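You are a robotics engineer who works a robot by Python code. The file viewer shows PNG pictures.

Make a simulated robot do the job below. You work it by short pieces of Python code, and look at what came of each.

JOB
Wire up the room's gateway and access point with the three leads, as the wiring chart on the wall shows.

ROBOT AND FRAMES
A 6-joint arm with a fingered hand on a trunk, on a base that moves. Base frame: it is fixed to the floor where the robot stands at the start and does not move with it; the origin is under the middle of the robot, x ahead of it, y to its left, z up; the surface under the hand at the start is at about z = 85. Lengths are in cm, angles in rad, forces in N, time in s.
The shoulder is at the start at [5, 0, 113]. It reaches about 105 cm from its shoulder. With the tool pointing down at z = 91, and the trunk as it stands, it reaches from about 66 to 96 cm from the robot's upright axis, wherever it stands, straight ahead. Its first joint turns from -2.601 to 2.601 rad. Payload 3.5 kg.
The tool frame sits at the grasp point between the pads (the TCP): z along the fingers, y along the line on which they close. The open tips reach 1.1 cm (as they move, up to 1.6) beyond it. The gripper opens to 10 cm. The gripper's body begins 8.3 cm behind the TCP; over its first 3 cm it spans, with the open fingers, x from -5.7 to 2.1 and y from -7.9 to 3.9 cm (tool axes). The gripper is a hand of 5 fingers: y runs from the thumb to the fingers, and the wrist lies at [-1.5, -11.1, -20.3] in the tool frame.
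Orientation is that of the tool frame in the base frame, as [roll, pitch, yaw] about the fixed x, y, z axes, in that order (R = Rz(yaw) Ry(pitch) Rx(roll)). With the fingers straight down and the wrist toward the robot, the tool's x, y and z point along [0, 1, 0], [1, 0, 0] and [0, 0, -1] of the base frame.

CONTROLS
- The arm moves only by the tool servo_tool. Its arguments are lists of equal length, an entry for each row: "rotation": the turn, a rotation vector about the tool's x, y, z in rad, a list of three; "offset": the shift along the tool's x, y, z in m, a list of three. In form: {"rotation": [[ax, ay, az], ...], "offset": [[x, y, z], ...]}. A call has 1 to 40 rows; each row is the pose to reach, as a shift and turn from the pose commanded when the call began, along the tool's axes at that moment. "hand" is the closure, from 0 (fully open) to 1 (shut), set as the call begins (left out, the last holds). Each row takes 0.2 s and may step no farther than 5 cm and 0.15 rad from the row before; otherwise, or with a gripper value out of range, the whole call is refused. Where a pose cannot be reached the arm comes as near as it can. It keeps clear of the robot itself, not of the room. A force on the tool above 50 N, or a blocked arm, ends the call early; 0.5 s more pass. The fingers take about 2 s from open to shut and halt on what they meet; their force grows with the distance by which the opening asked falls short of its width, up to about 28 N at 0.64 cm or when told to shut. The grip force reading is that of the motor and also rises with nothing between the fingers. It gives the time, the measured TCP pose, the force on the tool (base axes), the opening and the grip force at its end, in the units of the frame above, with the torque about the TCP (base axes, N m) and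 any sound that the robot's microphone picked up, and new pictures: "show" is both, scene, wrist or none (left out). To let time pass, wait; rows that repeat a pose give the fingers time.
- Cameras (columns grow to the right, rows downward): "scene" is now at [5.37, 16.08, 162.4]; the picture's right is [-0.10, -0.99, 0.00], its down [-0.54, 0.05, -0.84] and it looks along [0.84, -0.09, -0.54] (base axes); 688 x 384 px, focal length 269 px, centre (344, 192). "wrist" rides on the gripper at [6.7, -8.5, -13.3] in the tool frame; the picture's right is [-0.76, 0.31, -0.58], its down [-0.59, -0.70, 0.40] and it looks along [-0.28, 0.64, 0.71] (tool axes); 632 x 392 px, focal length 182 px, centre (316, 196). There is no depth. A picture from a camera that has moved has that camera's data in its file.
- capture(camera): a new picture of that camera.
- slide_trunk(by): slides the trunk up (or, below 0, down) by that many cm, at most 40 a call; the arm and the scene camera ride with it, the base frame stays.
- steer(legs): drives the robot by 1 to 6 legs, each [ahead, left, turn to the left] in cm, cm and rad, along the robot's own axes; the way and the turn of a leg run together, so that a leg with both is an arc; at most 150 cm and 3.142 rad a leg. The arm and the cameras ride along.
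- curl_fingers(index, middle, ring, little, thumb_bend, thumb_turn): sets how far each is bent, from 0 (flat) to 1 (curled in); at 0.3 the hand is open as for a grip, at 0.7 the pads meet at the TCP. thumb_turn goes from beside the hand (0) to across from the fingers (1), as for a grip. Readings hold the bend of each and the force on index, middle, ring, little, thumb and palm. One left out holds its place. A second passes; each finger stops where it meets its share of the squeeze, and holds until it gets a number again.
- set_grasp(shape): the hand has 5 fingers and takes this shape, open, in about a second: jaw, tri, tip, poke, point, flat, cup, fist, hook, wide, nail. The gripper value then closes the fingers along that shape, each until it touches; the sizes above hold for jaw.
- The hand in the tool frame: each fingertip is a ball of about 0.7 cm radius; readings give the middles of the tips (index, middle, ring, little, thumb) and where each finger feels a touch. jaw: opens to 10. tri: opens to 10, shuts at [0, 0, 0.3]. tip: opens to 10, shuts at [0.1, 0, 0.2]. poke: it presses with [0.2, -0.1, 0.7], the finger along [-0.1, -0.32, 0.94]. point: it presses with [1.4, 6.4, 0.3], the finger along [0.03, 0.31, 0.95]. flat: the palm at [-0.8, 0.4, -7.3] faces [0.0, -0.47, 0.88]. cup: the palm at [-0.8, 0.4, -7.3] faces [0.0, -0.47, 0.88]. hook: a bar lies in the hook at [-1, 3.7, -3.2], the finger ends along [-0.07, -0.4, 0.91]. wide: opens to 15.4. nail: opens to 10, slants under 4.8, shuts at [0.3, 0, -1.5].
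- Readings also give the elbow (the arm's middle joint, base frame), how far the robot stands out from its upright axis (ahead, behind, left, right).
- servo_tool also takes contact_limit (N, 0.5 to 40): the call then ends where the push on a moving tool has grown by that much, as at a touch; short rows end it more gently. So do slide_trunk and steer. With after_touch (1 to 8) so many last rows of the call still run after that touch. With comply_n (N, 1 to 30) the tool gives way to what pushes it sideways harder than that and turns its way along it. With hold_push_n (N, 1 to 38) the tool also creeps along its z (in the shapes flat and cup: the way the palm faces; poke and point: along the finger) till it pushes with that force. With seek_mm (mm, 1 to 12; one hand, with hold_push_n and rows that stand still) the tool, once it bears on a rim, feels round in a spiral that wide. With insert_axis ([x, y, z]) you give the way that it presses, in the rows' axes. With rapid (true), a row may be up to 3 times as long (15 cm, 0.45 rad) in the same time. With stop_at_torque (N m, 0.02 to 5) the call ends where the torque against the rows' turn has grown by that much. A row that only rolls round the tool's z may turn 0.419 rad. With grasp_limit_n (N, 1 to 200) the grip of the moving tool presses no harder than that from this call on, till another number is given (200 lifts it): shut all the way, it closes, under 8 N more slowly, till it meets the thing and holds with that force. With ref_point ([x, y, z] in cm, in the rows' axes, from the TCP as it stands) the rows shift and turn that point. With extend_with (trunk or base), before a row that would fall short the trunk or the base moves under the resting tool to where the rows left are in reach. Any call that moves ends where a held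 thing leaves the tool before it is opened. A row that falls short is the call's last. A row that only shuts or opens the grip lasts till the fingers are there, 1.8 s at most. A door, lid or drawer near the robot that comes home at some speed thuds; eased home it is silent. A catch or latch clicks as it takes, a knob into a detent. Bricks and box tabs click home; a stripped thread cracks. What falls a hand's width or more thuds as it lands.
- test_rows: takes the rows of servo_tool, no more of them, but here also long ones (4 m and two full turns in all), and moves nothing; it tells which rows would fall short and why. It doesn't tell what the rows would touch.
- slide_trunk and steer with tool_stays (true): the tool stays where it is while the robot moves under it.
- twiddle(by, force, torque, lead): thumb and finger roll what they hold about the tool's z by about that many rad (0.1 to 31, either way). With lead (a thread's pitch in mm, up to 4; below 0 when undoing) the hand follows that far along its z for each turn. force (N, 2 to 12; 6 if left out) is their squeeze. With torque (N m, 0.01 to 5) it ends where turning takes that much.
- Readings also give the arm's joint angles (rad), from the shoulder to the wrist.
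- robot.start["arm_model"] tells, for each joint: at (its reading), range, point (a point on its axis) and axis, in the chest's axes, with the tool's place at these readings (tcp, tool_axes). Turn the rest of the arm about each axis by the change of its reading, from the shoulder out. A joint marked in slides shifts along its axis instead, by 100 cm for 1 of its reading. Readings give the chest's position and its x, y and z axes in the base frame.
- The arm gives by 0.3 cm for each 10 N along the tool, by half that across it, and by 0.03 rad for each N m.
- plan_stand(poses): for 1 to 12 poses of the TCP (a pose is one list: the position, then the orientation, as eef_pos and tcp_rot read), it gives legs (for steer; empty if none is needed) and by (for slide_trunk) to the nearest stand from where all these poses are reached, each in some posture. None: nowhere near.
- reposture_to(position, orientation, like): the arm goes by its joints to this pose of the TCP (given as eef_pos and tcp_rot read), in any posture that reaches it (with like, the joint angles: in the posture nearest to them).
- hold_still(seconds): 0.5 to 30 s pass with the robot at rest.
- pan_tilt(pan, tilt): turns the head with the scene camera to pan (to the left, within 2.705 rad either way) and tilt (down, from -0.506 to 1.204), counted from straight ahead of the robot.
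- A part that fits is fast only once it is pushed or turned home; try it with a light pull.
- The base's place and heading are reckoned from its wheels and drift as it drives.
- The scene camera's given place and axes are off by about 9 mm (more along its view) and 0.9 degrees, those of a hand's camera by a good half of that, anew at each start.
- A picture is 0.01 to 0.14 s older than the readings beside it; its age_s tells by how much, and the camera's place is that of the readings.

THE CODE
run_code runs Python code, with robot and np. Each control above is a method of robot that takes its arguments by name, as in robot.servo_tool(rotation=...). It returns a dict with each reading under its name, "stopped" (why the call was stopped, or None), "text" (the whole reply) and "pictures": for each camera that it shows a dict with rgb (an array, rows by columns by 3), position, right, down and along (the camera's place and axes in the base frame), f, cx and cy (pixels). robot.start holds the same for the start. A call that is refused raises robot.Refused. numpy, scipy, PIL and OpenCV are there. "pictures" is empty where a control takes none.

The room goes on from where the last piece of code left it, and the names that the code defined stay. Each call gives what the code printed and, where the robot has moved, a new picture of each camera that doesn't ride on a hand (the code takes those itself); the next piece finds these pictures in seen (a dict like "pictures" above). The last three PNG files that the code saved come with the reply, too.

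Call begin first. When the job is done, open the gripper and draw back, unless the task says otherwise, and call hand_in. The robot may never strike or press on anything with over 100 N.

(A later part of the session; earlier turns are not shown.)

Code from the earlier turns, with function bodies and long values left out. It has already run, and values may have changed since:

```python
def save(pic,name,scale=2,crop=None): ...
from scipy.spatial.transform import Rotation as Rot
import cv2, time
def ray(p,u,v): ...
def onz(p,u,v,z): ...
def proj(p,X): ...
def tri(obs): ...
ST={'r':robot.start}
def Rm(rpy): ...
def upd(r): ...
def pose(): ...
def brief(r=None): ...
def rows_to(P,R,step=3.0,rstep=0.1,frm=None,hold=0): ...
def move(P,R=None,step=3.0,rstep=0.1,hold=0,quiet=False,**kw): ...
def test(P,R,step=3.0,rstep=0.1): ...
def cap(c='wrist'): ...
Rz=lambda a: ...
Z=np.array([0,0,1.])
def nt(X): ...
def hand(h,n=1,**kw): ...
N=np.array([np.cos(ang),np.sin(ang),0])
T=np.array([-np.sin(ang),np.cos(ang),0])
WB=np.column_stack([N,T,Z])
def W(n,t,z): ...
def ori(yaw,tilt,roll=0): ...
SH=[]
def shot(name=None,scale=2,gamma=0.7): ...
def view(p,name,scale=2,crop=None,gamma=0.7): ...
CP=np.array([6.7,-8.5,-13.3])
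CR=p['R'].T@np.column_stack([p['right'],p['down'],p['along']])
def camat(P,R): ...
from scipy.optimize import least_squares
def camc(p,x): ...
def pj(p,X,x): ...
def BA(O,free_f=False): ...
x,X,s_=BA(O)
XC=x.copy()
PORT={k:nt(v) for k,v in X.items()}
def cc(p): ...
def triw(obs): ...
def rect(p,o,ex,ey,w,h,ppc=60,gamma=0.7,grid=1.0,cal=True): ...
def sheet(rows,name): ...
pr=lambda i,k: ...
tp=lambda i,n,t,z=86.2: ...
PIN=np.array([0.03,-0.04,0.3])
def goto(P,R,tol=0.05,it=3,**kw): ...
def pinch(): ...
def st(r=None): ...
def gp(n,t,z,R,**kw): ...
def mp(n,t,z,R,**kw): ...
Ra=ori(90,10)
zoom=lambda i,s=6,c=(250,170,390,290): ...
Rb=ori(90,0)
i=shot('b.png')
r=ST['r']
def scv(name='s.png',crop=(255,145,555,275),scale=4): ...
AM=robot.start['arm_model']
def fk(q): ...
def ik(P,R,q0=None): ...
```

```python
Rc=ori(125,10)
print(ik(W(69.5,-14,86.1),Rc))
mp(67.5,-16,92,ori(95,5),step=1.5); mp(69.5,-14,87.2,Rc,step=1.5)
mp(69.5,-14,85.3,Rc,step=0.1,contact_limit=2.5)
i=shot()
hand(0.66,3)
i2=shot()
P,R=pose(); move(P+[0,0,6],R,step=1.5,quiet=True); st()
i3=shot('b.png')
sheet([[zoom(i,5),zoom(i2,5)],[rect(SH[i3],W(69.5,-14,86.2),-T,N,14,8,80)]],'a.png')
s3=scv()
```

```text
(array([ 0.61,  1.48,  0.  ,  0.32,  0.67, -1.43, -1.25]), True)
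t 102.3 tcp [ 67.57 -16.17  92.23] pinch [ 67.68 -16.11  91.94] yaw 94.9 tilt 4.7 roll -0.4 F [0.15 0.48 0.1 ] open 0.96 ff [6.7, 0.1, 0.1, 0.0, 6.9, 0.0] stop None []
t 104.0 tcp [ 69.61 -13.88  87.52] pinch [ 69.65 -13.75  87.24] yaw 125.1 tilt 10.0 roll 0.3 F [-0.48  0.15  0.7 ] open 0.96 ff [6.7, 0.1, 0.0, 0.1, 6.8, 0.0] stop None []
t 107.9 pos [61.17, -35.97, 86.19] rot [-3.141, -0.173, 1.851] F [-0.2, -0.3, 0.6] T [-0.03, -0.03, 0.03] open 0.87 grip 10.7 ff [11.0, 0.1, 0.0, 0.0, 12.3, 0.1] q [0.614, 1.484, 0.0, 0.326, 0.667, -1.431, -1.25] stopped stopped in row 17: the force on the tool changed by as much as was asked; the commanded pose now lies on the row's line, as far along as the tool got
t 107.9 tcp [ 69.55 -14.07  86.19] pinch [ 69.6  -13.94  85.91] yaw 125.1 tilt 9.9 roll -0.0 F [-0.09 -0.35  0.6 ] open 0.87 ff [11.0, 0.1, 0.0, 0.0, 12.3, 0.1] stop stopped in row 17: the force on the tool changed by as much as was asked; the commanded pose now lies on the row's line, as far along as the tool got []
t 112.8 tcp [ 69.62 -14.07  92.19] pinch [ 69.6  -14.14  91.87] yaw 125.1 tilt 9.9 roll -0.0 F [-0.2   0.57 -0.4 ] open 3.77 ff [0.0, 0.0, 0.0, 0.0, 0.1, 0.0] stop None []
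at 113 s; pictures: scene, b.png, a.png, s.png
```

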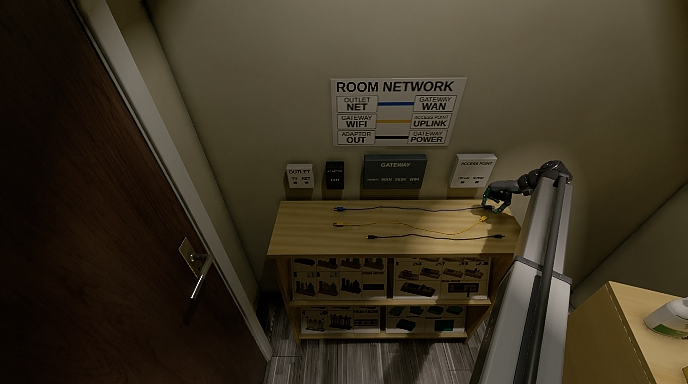

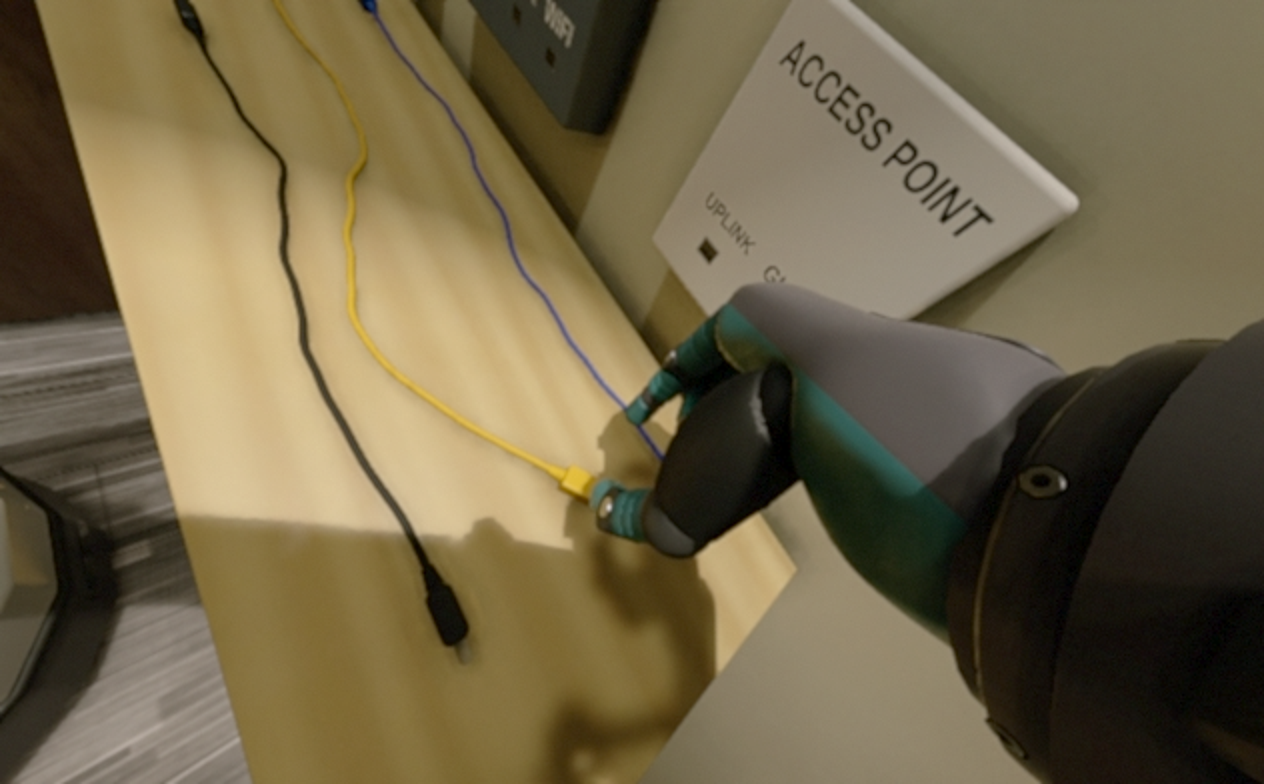

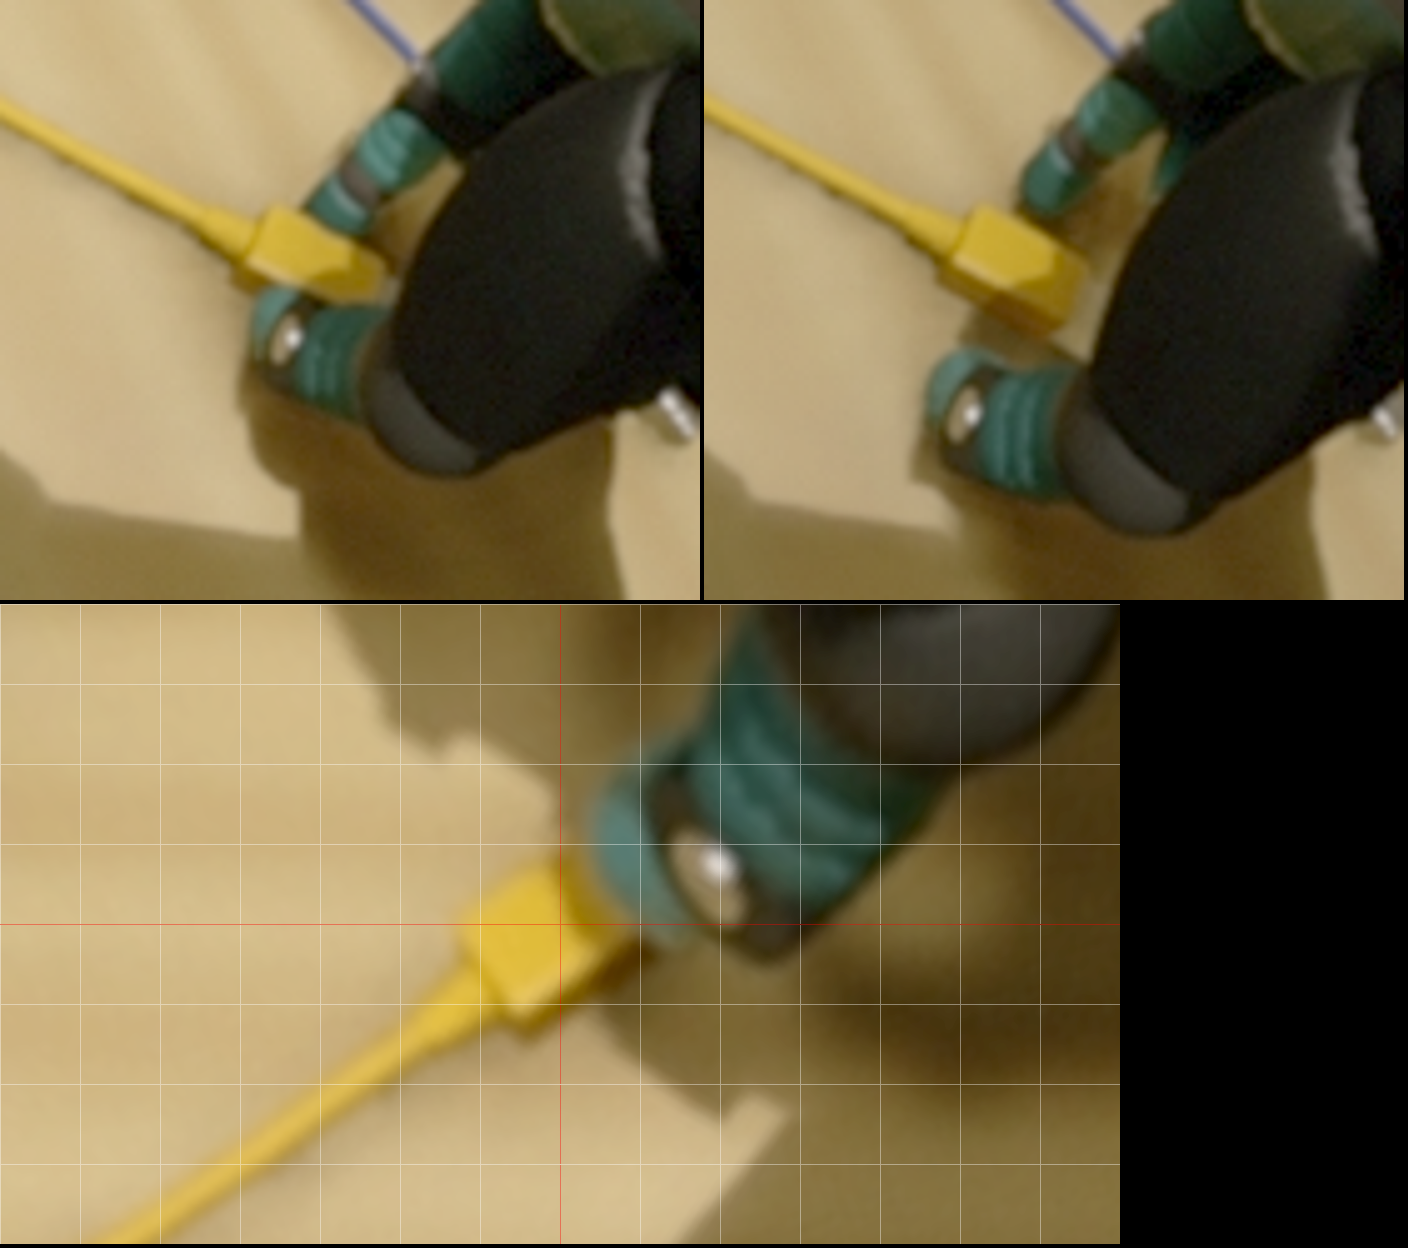

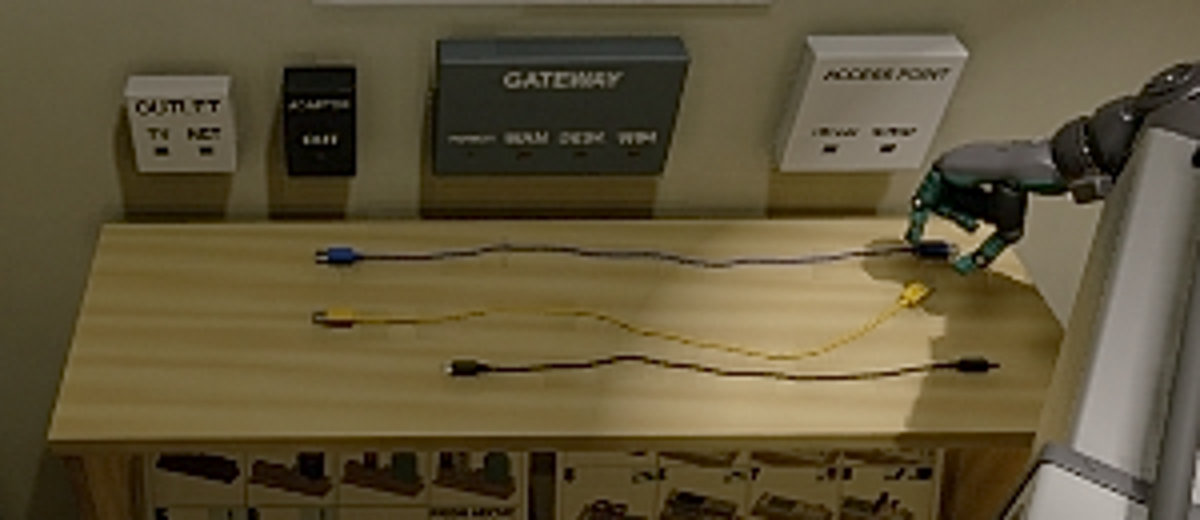

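```python
mp(64,-5,98,ori(100,15)); mp(62,25,98,ori(85,22,10))
r=upd(robot.steer(legs=[[3.5,2,0]])); print(r['robot x, y, heading'],r['chest position']); st()
mp(68,44,96,ori(80,20,20)); a=shot('a.png')
mp(68,42,94,ori(45,30)); b=shot('b.png')
mp(70,48,95,ori(15,35)); c=shot('c.png')
print(a,b,c)
sheet([[rect(SH[i],X['NET'],-T,Z,3,3,100,0.55,0.5) for i in (a,b,c)],[rect(SH[i],X['OUT'],-T,Z,3,3,100,0.55,0.5) for i in (a,b,c)],[rect(SH[i],W(75,41.5,86.2),-T,N,6,3.4,75) for i in (b,c)]],'d.png')
```

```text
t 114.9 tcp [63.99 -5.11 98.22] pinch [63.87 -5.1  97.94] yaw 100.0 tilt 15.1 roll -0.1 F [-0.54  0.66  0.1 ] open 3.78 ff [0.1, 0.0, 0.0, 0.0, 0.1, 0.0] stop None []
t 118.1 tcp [62.21 24.7  98.41] pinch [62.05 24.78 98.16] yaw 85.0 tilt 21.8 roll -9.8 F [0.69 0.13 1.1 ] open 3.78 ff [0.0, 0.0, 0.0, 0.0, 0.1, 0.0] stop None []
[4.29, 24.23, -0.334] [4.41, 23.98, 113.05]
t 119.3 tcp [65.72 26.8  98.42] pinch [65.57 26.88 98.17] yaw 85.0 tilt 21.8 roll -9.9 F [-0.41 -0.35 -0.8 ] open 3.78 ff [0.0, 0.1, 0.1, 0.0, 0.0, 0.1] stop None []
t 121.1 tcp [68.01 43.96 96.1 ] pinch [67.82 44.05 95.88] yaw 79.7 tilt 19.9 roll -19.9 F [-0.79 -0.17 -0.7 ] open 3.78 ff [0.0, 0.0, 0.0, 0.0, 0.0, 0.1] stop None []
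t 123.6 tcp [67.96 41.76 94.22] pinch [67.95 41.92 93.96] yaw 44.9 tilt 30.4 roll -0.3 F [-0.28 -0.1   0.6 ] open 3.78 ff [0.0, 0.0, 0.1, 0.0, 0.1, 0.0] stop None []
t 125.7 tcp [69.96 47.86 95.32] pinch [70.05 48.   95.07] yaw 15.1 tilt 35.0 roll 0.2 F [-0.93  0.84  0.  ] open 3.78 ff [0.0, 0.0, 0.0, 0.0, 0.0, 0.0] stop None []
18 19 20
at 126 s; pictures: scene, b.png, c.png, d.png
```

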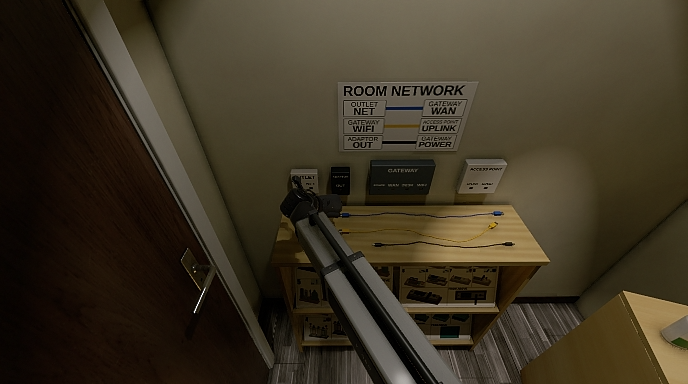

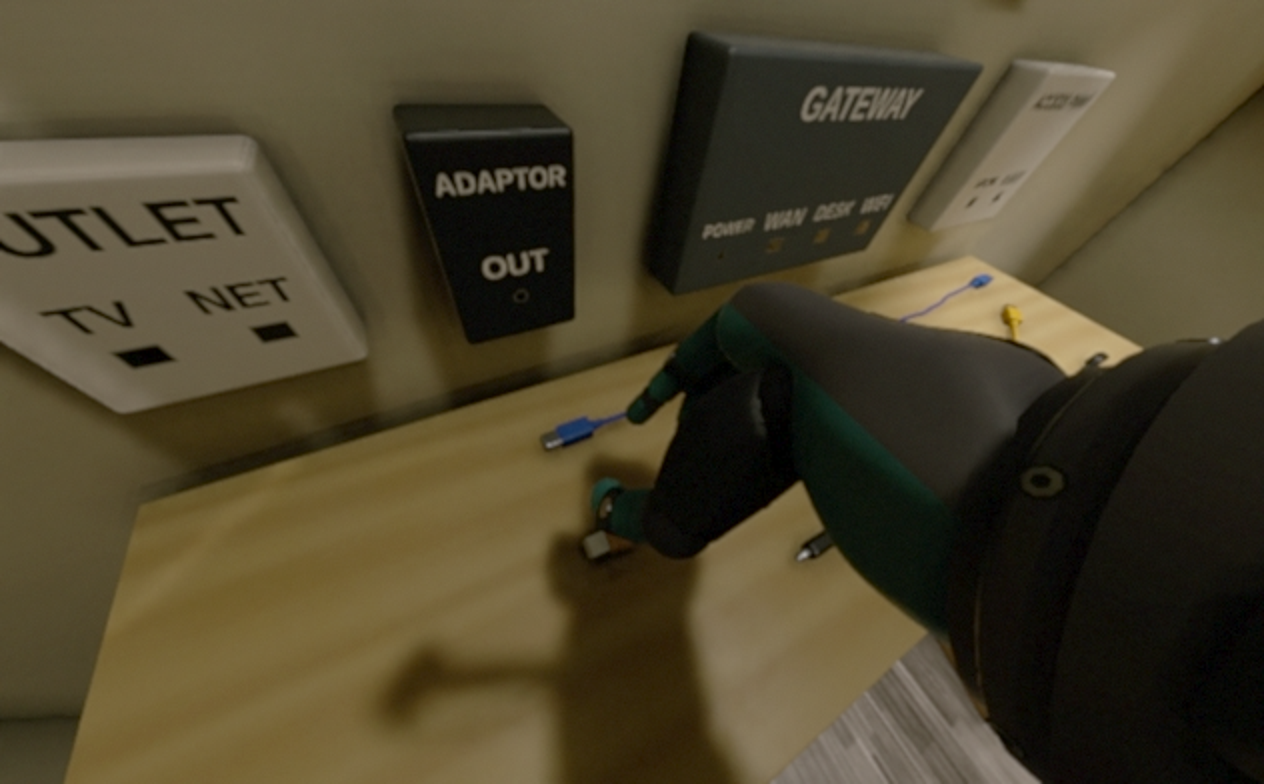

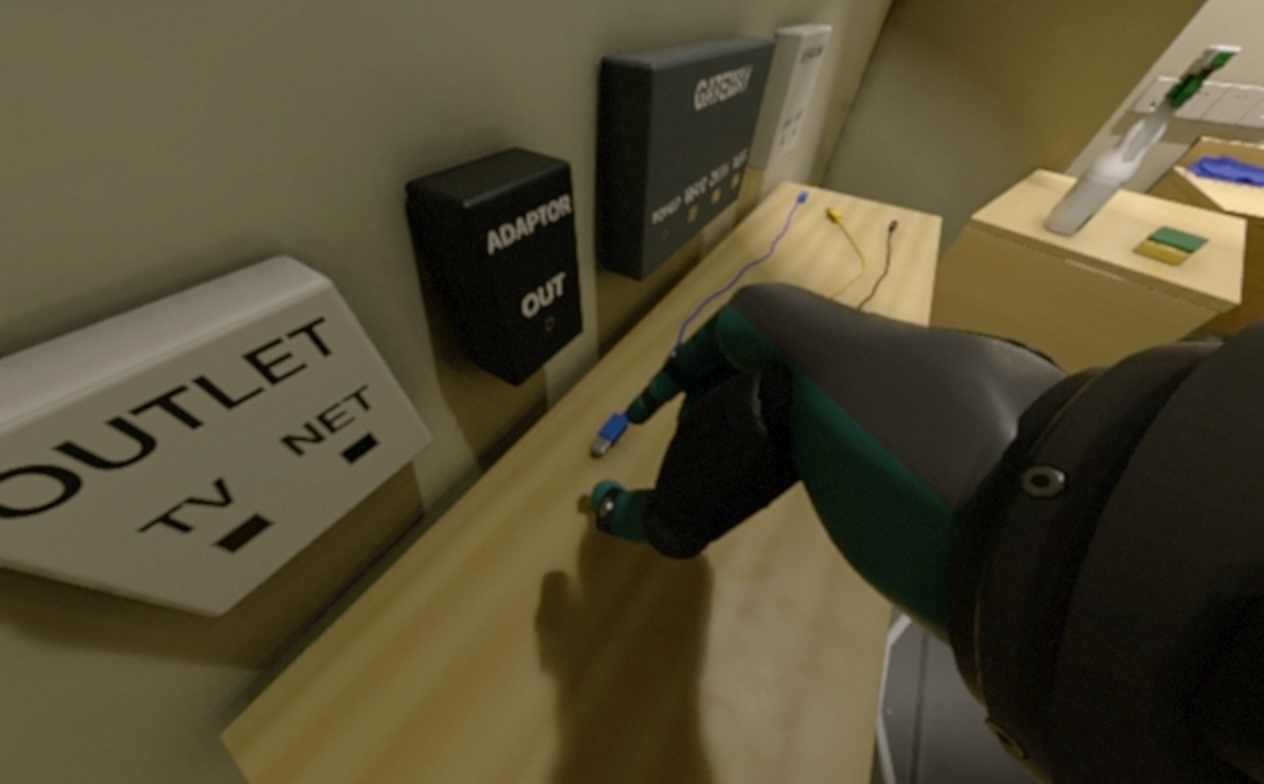

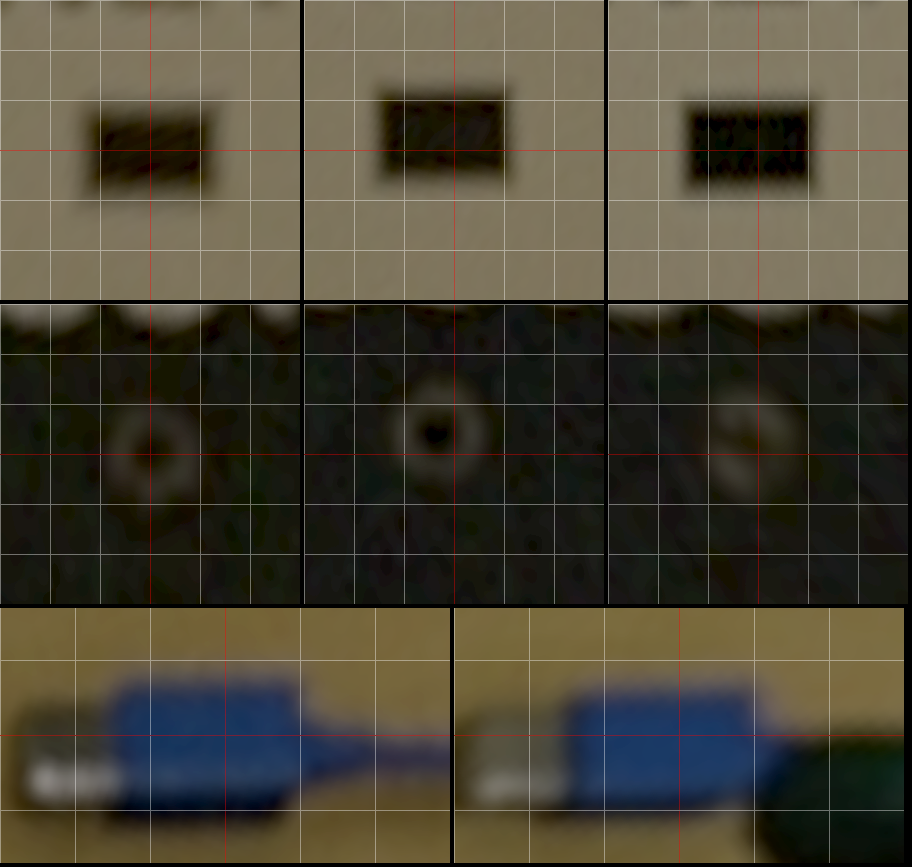

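```python
Rp=ori(90,25)
hand(0.55,2); print(ST['r']['fingertips'])
mp(68,43,93,ori(70,25)); mp(70,41.6,88.5,Rp,step=1.5)
mp(73.7,41.6,88.0,Rp,step=0.5,contact_limit=2.5)
i=shot('a.png'); print(i)
sheet([[rect(SH[i],W(75,41.5,86.2),-T,N,10,7,80)]],'b.png')
s3=scv(crop=(280,150,420,260),scale=7)
```

```text
[[0.0, 2.91, 0.34], [-0.94, -1.15, -3.23], [-2.42, -1.69, -4.01], [-3.33, -1.53, -4.89], [0.01, -3.01, 0.13]]
t 129.4 tcp [67.9  42.95 93.4 ] pinch [67.84 43.03 93.19] yaw 69.8 tilt 25.2 roll -0.2 F [-0.34 -0.86 -0.7 ] open 4.48 ff [0.0, 0.0, 0.0, 0.0, 0.1, 0.1] stop None []
t 130.7 tcp [69.98 41.47 88.6 ] pinch [69.89 41.53 88.39] yaw 90.0 tilt 25.1 roll -0.0 F [-0.2   0.57  0.  ] open 4.48 ff [0.1, 0.1, 0.0, 0.1, 0.0, 0.0] stop None []
t 132.8 tcp [73.88 41.41 88.2 ] pinch [73.79 41.47 87.99] yaw 89.8 tilt 25.1 roll -0.1 F [0.09 0.03 0.4 ] open 4.48 ff [0.0, 0.0, 0.1, 0.0, 0.0, 0.0] stop None []
21
at 133 s; pictures: scene, a.png, b.png, s.png
```

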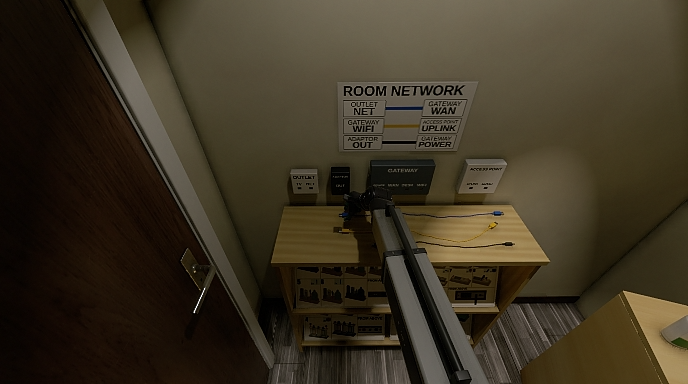

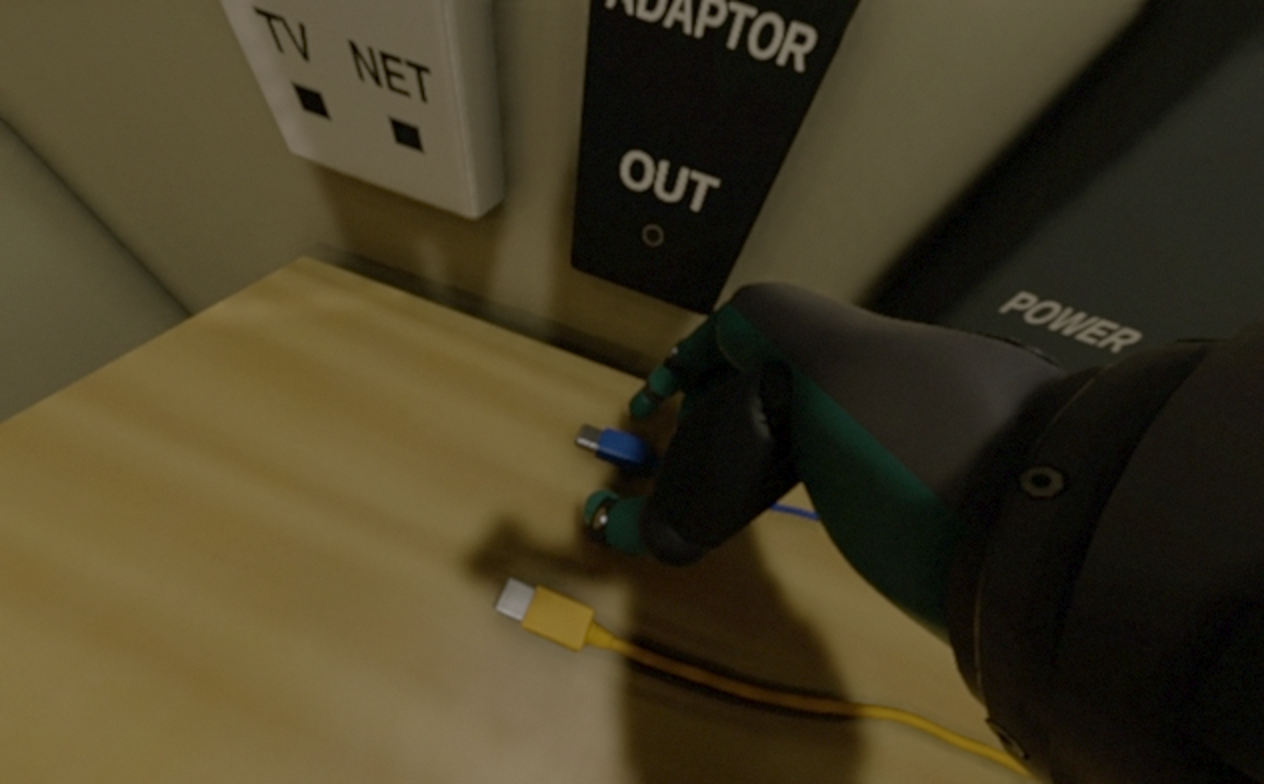

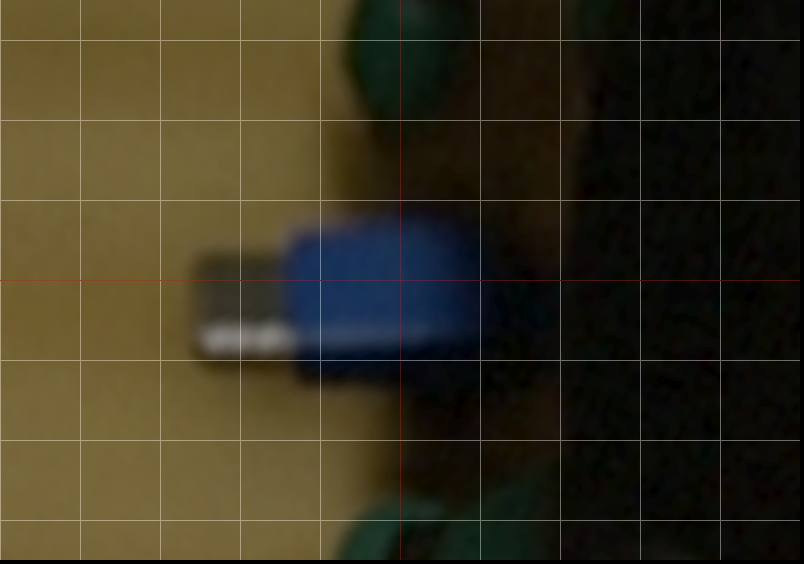

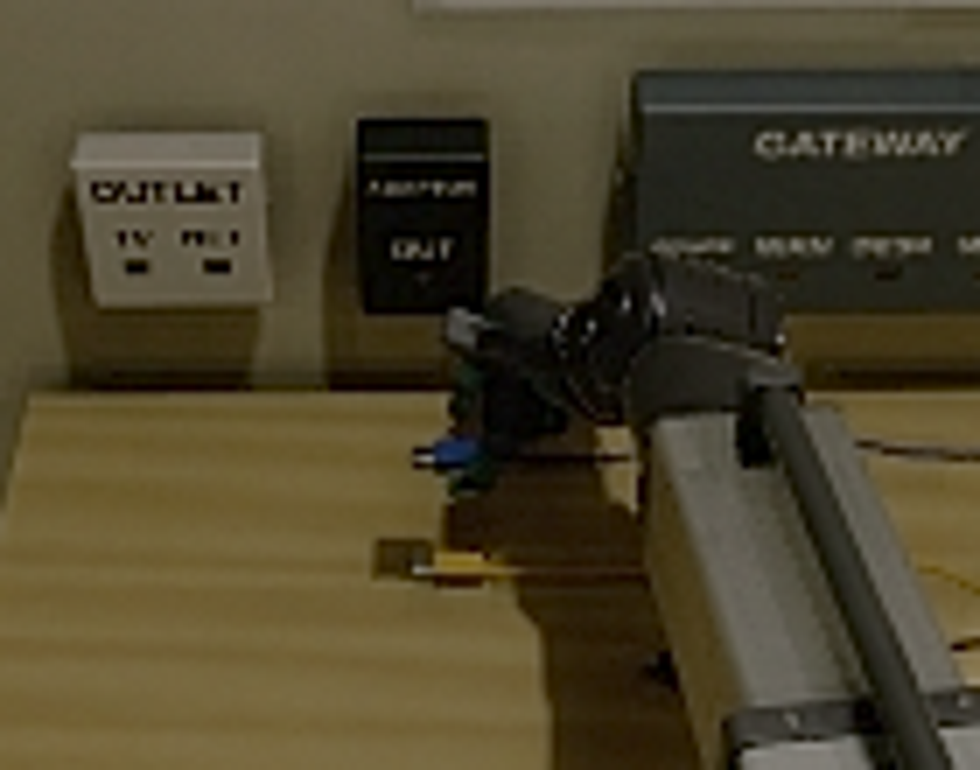

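```python
mp(74.0,41.5,86.7,Rp,step=0.4,contact_limit=2.5)
r=mp(74.0,41.5,85.2,Rp,step=0.1,contact_limit=2.5); print(r['touch'],r['fingertips'])
i0=shot()
hand(0.7,2); r=ST['r']; st(); print(r['touch'])
i1=shot()
sheet([[zoom(i0,5),zoom(i1,5)],[rect(SH[i],W(74,41.5,86.2),-T,N,8,5,80) for i in (i0,i1)]],'a.png')
```

```text
t 134.4 tcp [74.08 41.33 87.15] pinch [73.99 41.39 86.94] yaw 89.8 tilt 24.5 roll 0.0 F [-0.07  0.82  0.6 ] open 4.48 ff [0.0, 0.1, 0.0, 0.1, 0.0, 0.1] stop None []
t 137.2 pos [83.26, 15.0, 86.3] rot [-3.141, -0.434, 1.239] F [-0.1, 0.8, 2.2] T [0.05, 0.09, -0.02] open 4.48 grip 0.1 ff [0.0, 0.0, 0.0, 0.1, 2.7, 0.0] q [-0.122, 1.428, 0.0, 0.147, 0.398, -0.749, 0.066] stopped stopped in row 12: the force on the tool changed by as much as was asked; the commanded pose now lies on the row's line, as far along as the tool got
t 137.2 tcp [73.82 41.32 86.3 ] pinch [73.77 41.47 86.  ] yaw 90.0 tilt 24.9 roll -0.0 F [-0.36  0.72  2.2 ] open 4.48 ff [0.0, 0.0, 0.0, 0.1, 2.7, 0.0] stop stopped in row 12: the force on the tool changed by as much as was asked; the commanded pose now lies on the row's line, as far along as the tool got []
[None, None, None, None, [-0.34, -3.22, 1.2]] [[0.0, 2.91, 0.34], [-0.94, -1.15, -3.23], [-2.42, -1.69, -4.01], [-3.33, -1.53, -4.89], [0.02, -3.01, 0.34]]
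t 139.5 tcp [73.85 41.33 86.32] pinch [73.82 41.53 86.05] yaw 90.0 tilt 24.9 roll 0.1 F [ 0.67 -0.09  3.2 ] open 2.85 ff [0.1, 0.0, 0.0, 0.0, 3.2, 0.1] stop None []
[None, None, None, None, [-0.5, -2.56, 1.21]]
at 140 s; pictures: scene, a.png
```

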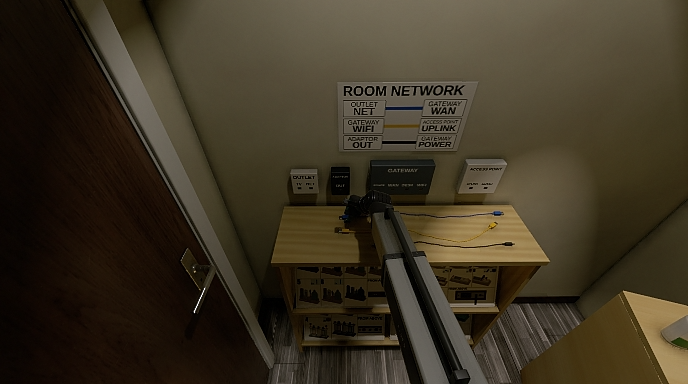

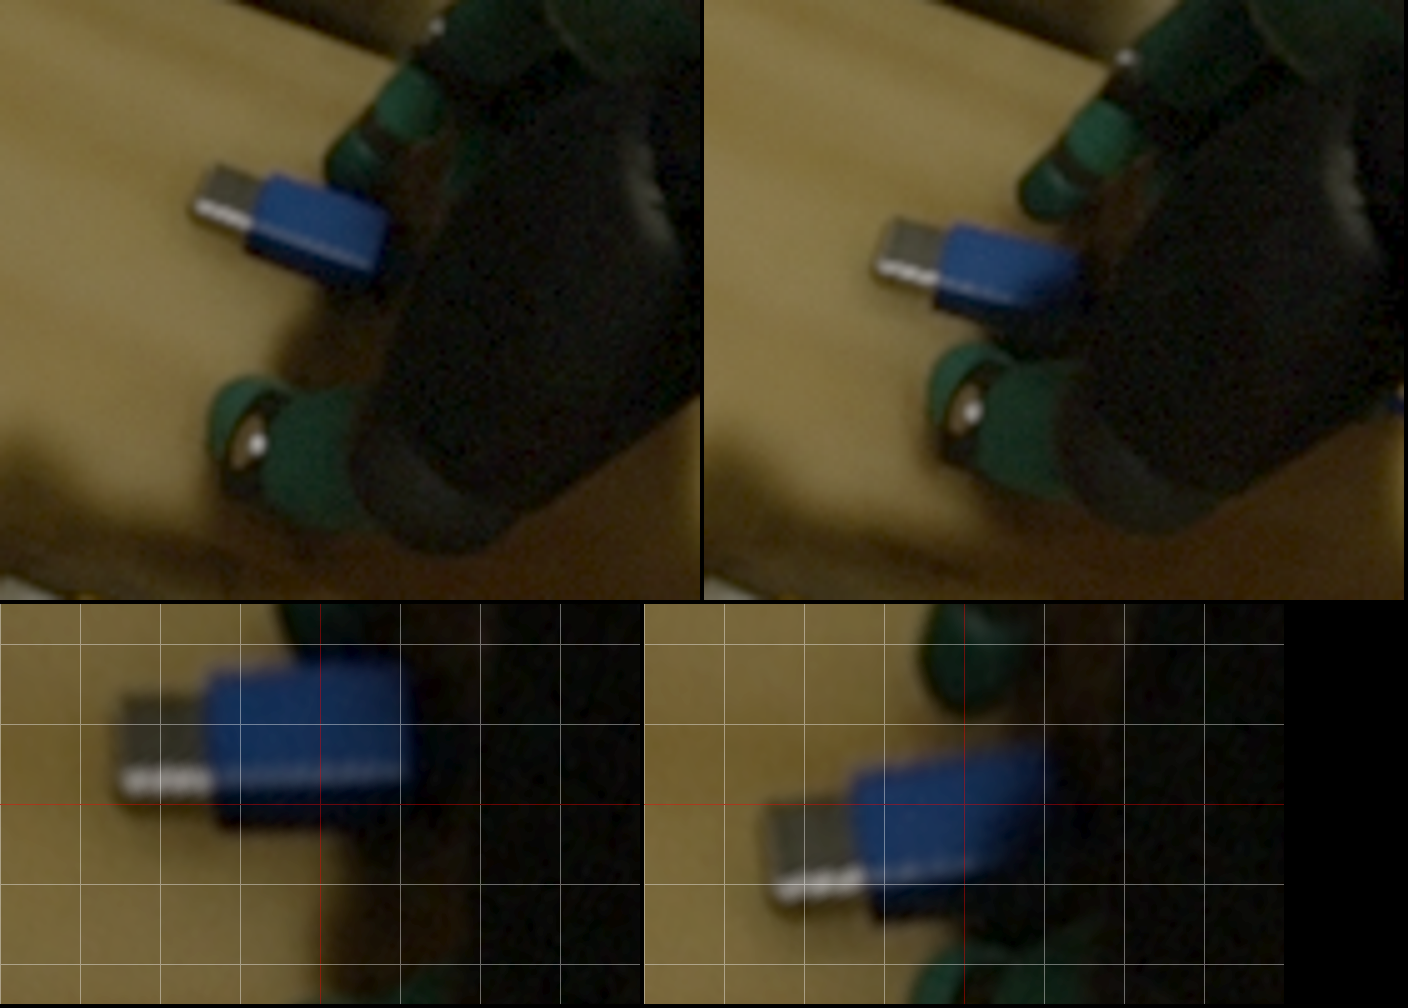

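```python
DIM={'rj':dict(L=2.6,Wd=1.5,H=1.2,nl=1.15,nw=1.17,nh=0.78),'dc':dict(L=2.2,Wd=1.0,H=1.0,nl=0.9,nw=0.5,nh=0.5)}
def box_edges(x0,x1,w,h):
    c=np.array([[x,y,z] for x in (x0,x1) for y in (-w/2,w/2) for z in (-h/2,h/2)])
    return [(c[i],c[j]) for i in range(8) for j in range(i+1,8) if bin(i^j).count('1')==1]
def plugR(yaw,pitch=0,roll=0): return WB@Rot.from_euler('ZYX',[yaw,-pitch,roll],degrees=True).as_matrix()
def overlay(i,C,Rg,kind='rj',s=9,half=(36,28),gamma=0.55,draw=True,extra=None,ctr=None):
    p=cc(SH[i]);d=DIM[kind]
    u,v=proj(p,C+Rg@[0.5,0,0]) if ctr is None else ctr
    x0,y0=int(u-half[0]),int(v-half[1])
    im=np.array(view(SH[i],None,s,(x0,y0,x0+2*half[0],y0+2*half[1]),gamma)); ov=im.copy()
    f=lambda Xx:tuple(np.round(((proj(p,Xx)-[x0,y0])*s-.5)*16).astype(int).tolist())
    if draw:
        for a,b in box_edges(-d['L']/2,d['L']/2,d['Wd'],d['H']): cv2.line(ov,f(C+Rg@a),f(C+Rg@b),(255,60,60),1,cv2.LINE_AA,4)
        for a,b in box_edges(d['L']/2,d['L']/2+d['nl'],d['nw'],d['nh']): cv2.line(ov,f(C+Rg@a),f(C+Rg@b),(60,255,60),1,cv2.LINE_AA,4)
        for a,b in (extra or []): cv2.line(ov,f(a),f(b),(0,255,255),1,cv2.LINE_AA,4)
    return cv2.addWeighted(ov,0.7,im,0.3,0)
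sheet([[overlay(i0,W(74.95,41.6,85.6),plugR(93)),overlay(i1,W(73.85,41.55,85.6),plugR(100))],[overlay(11,W(67.5,3.85,85.6),plugR(-88)),overlay(8,W(67.55,3.8,85.6),plugR(-89),half=(48,28),s=7)]],'a.png')
```

```text
at 140 s; pictures: a.png
```

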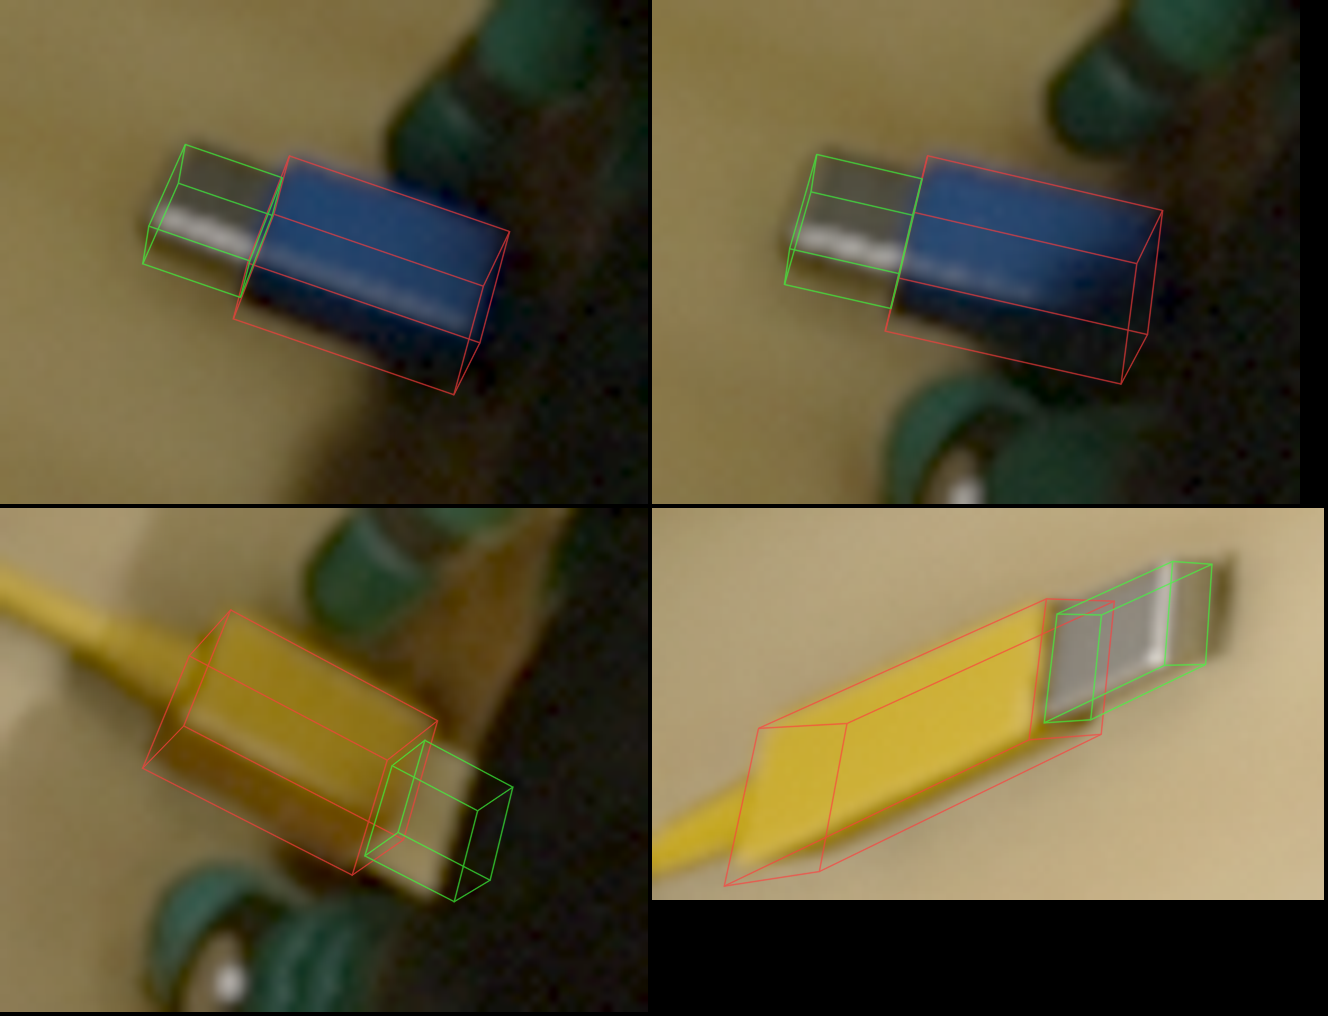

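```python
DIM['rj'].update(L=2.55,Wd=1.45)
Rp=ori(100,25)
mp(73.9,41.5,86.5,Rp,step=0.5,rstep=0.05,contact_limit=4)
r=mp(73.9,41.5,85.4,Rp,step=0.1,contact_limit=2.5); print(r['touch'],r['fingertips'])
i0=shot()
hand(1.0,1,grasp_limit_n=20); r=hand(1.0,6); st(); print(r['touch'],r['fingertips'],r['grip_force'])
i1=shot(); st()
C0=W(73.92,41.55,85.6);G0=plugR(100)
sheet([[overlay(i0,C0,G0),overlay(i1,C0,G0)]],'a.png')
```

```text
t 141.4 tcp [74.11 41.23 86.63] pinch [73.98 41.31 86.25] yaw 100.2 tilt 25.2 roll -0.1 F [ 0.1  -0.28  0.  ] open 2.64 ff [0.1, 0.1, 0.0, 0.1, 0.0, 0.0] stop None []
t 143.0 pos [83.41, 14.89, 86.31] rot [-3.14, -0.44, 1.416] F [-0.2, 0.2, 0.3] T [0.03, 0.01, 0.01] open 2.8 grip 0.1 ff [0.1, 0.0, 0.0, 0.1, 0.1, 0.0] q [-0.089, 1.431, 0.0, 0.164, 0.557, -0.848, -0.192] stopped stopped in row 6: the force on the tool changed by as much as was asked; the commanded pose now lies on the row's line, as far along as the tool got
t 143.0 tcp [74.   41.26 86.31] pinch [73.96 41.4  86.01] yaw 100.2 tilt 25.2 roll -0.1 F [-0.25  0.12  0.3 ] open 2.8 ff [0.1, 0.0, 0.0, 0.1, 0.1, 0.0] stop stopped in row 6: the force on the tool changed by as much as was asked; the commanded pose now lies on the row's line, as far along as the tool got []
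Traceback (most recent call last):
  File "code26", line 5, in <module>
    r=mp(73.9,41.5,85.4,Rp,step=0.1,contact_limit=2.5); print(r['touch'],r['fingertips'])
                                                              ~^^^^^^^^^
KeyError: 'touch'
at 143 s; pictures: scene
```

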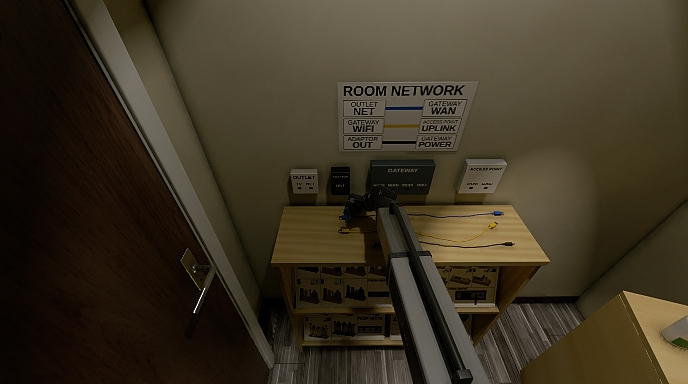

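```python
def tch(): r=ST['r']; print('touch',r.get('touch'),'tips',r['fingertips'][0],r['fingertips'][4],'grip',r['grip_force'])
i0=shot()
hand(1.0,1,grasp_limit_n=20); r=hand(1.0,6); st(); tch()
i1=shot(); st()
C0=W(73.92,41.55,85.6);G0=plugR(100)
sheet([[overlay(i0,C0,G0),overlay(i1,C0,G0)]],'a.png')
```

```text
t 146.6 tcp [74.01 41.25 86.31] pinch [73.87 41.36 86.11] yaw 100.1 tilt 25.2 roll -0.1 F [-0.28 -0.73  1.2 ] open 0.83 ff [17.5, 0.0, 0.1, 0.0, 17.5, 0.0] stop None []
touch [[0.21, 0.79, 0.29], None, None, None, [-0.02, -0.78, 0.15]] tips [0.11, 1.09, 0.27] [-0.05, -1.31, 0.21] grip 20.0
t 147.1 tcp [74.01 41.25 86.31] pinch [73.87 41.36 86.11] yaw 100.1 tilt 25.2 roll -0.1 F [ 0.07 -0.19 -0.5 ] open 0.83 ff [17.4, 0.0, 0.0, 0.0, 17.5, 0.0] stop None []
at 147 s; pictures: scene, a.png
```

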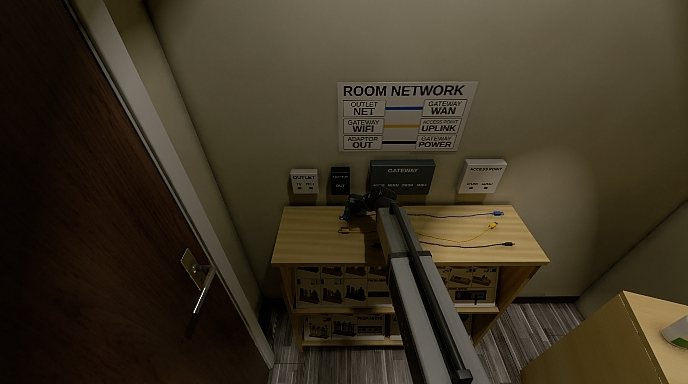

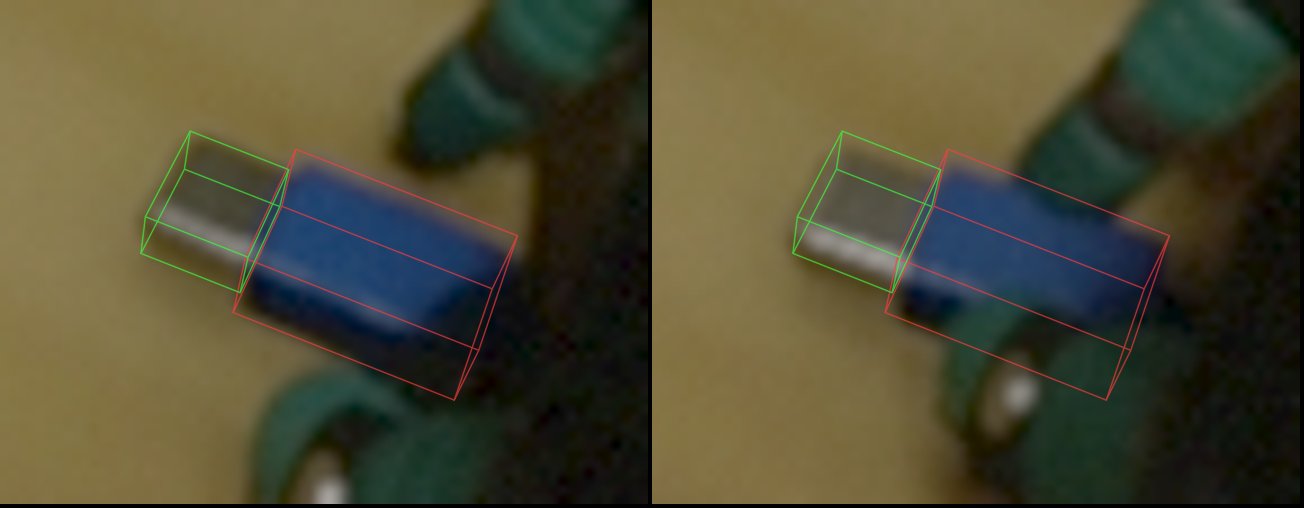

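```python
A=np.array([p['R'].T@(p['position']-p['P']) for p in SH]); print(A.mean(0),A.std(0))
B=np.array([Rot.from_matrix(CR.T@p['R'].T@np.column_stack([p['right'],p['down'],p['along']])).as_rotvec() for p in SH]); print((B.mean(0)*1000),(B.std(0)*1000))
def camT(i):
    c,C=camc(SH[i],XC); return c,C
def to_cam(i,C,G):
    c,Cc=camT(i); return Cc.T@(C-c),Cc.T@G
def from_cam(i,H):
    c,Cc=camT(i); return c+Cc@H[0],Cc@H[1]
C1=W(73.72,41.5,85.6);G1=plugR(100)
H=to_cam(i1,C1,G1)
mp(73.2,42.0,87.5,Rp,step=0.7); mp(71,46,90,ori(92,25),step=1.5)
i2=shot('b.png'); tch()
sheet([[overlay(i1,C1,G1),overlay(i2,*from_cam(i2,H))],[overlay(i1,C1,G1,draw=False),overlay(i2,*from_cam(i2,H),draw=False)]],'a.png')
```

```text
[  6.58  -8.54 -13.3 ] [0.09 0.1  0.1 ]
[-1.5   1.21  0.81] [1.29 1.03 1.41]
t 148.1 tcp [73.33 41.86 87.69] pinch [73.22 42.03 87.49] yaw 100.1 tilt 24.7 roll 0.0 F [ 0.04 -0.41 -0.2 ] open 0.83 ff [18.2, 0.0, 0.1, 0.0, 18.1, 0.1] stop None []
t 149.4 tcp [70.98 45.99 90.45] pinch [70.89 46.17 90.25] yaw 92.1 tilt 25.1 roll 0.0 F [ 0.43  1.21 -0.2 ] open 0.84 ff [18.2, 0.0, 0.1, 0.0, 18.1, 0.0] stop None []
touch [[0.2, 0.71, 0.35], None, None, None, [0.07, -0.81, 0.22]] tips [0.11, 1.09, 0.27] [0.06, -1.26, 0.25] grip 19.8
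at 150 s; pictures: scene, b.png, a.png
```

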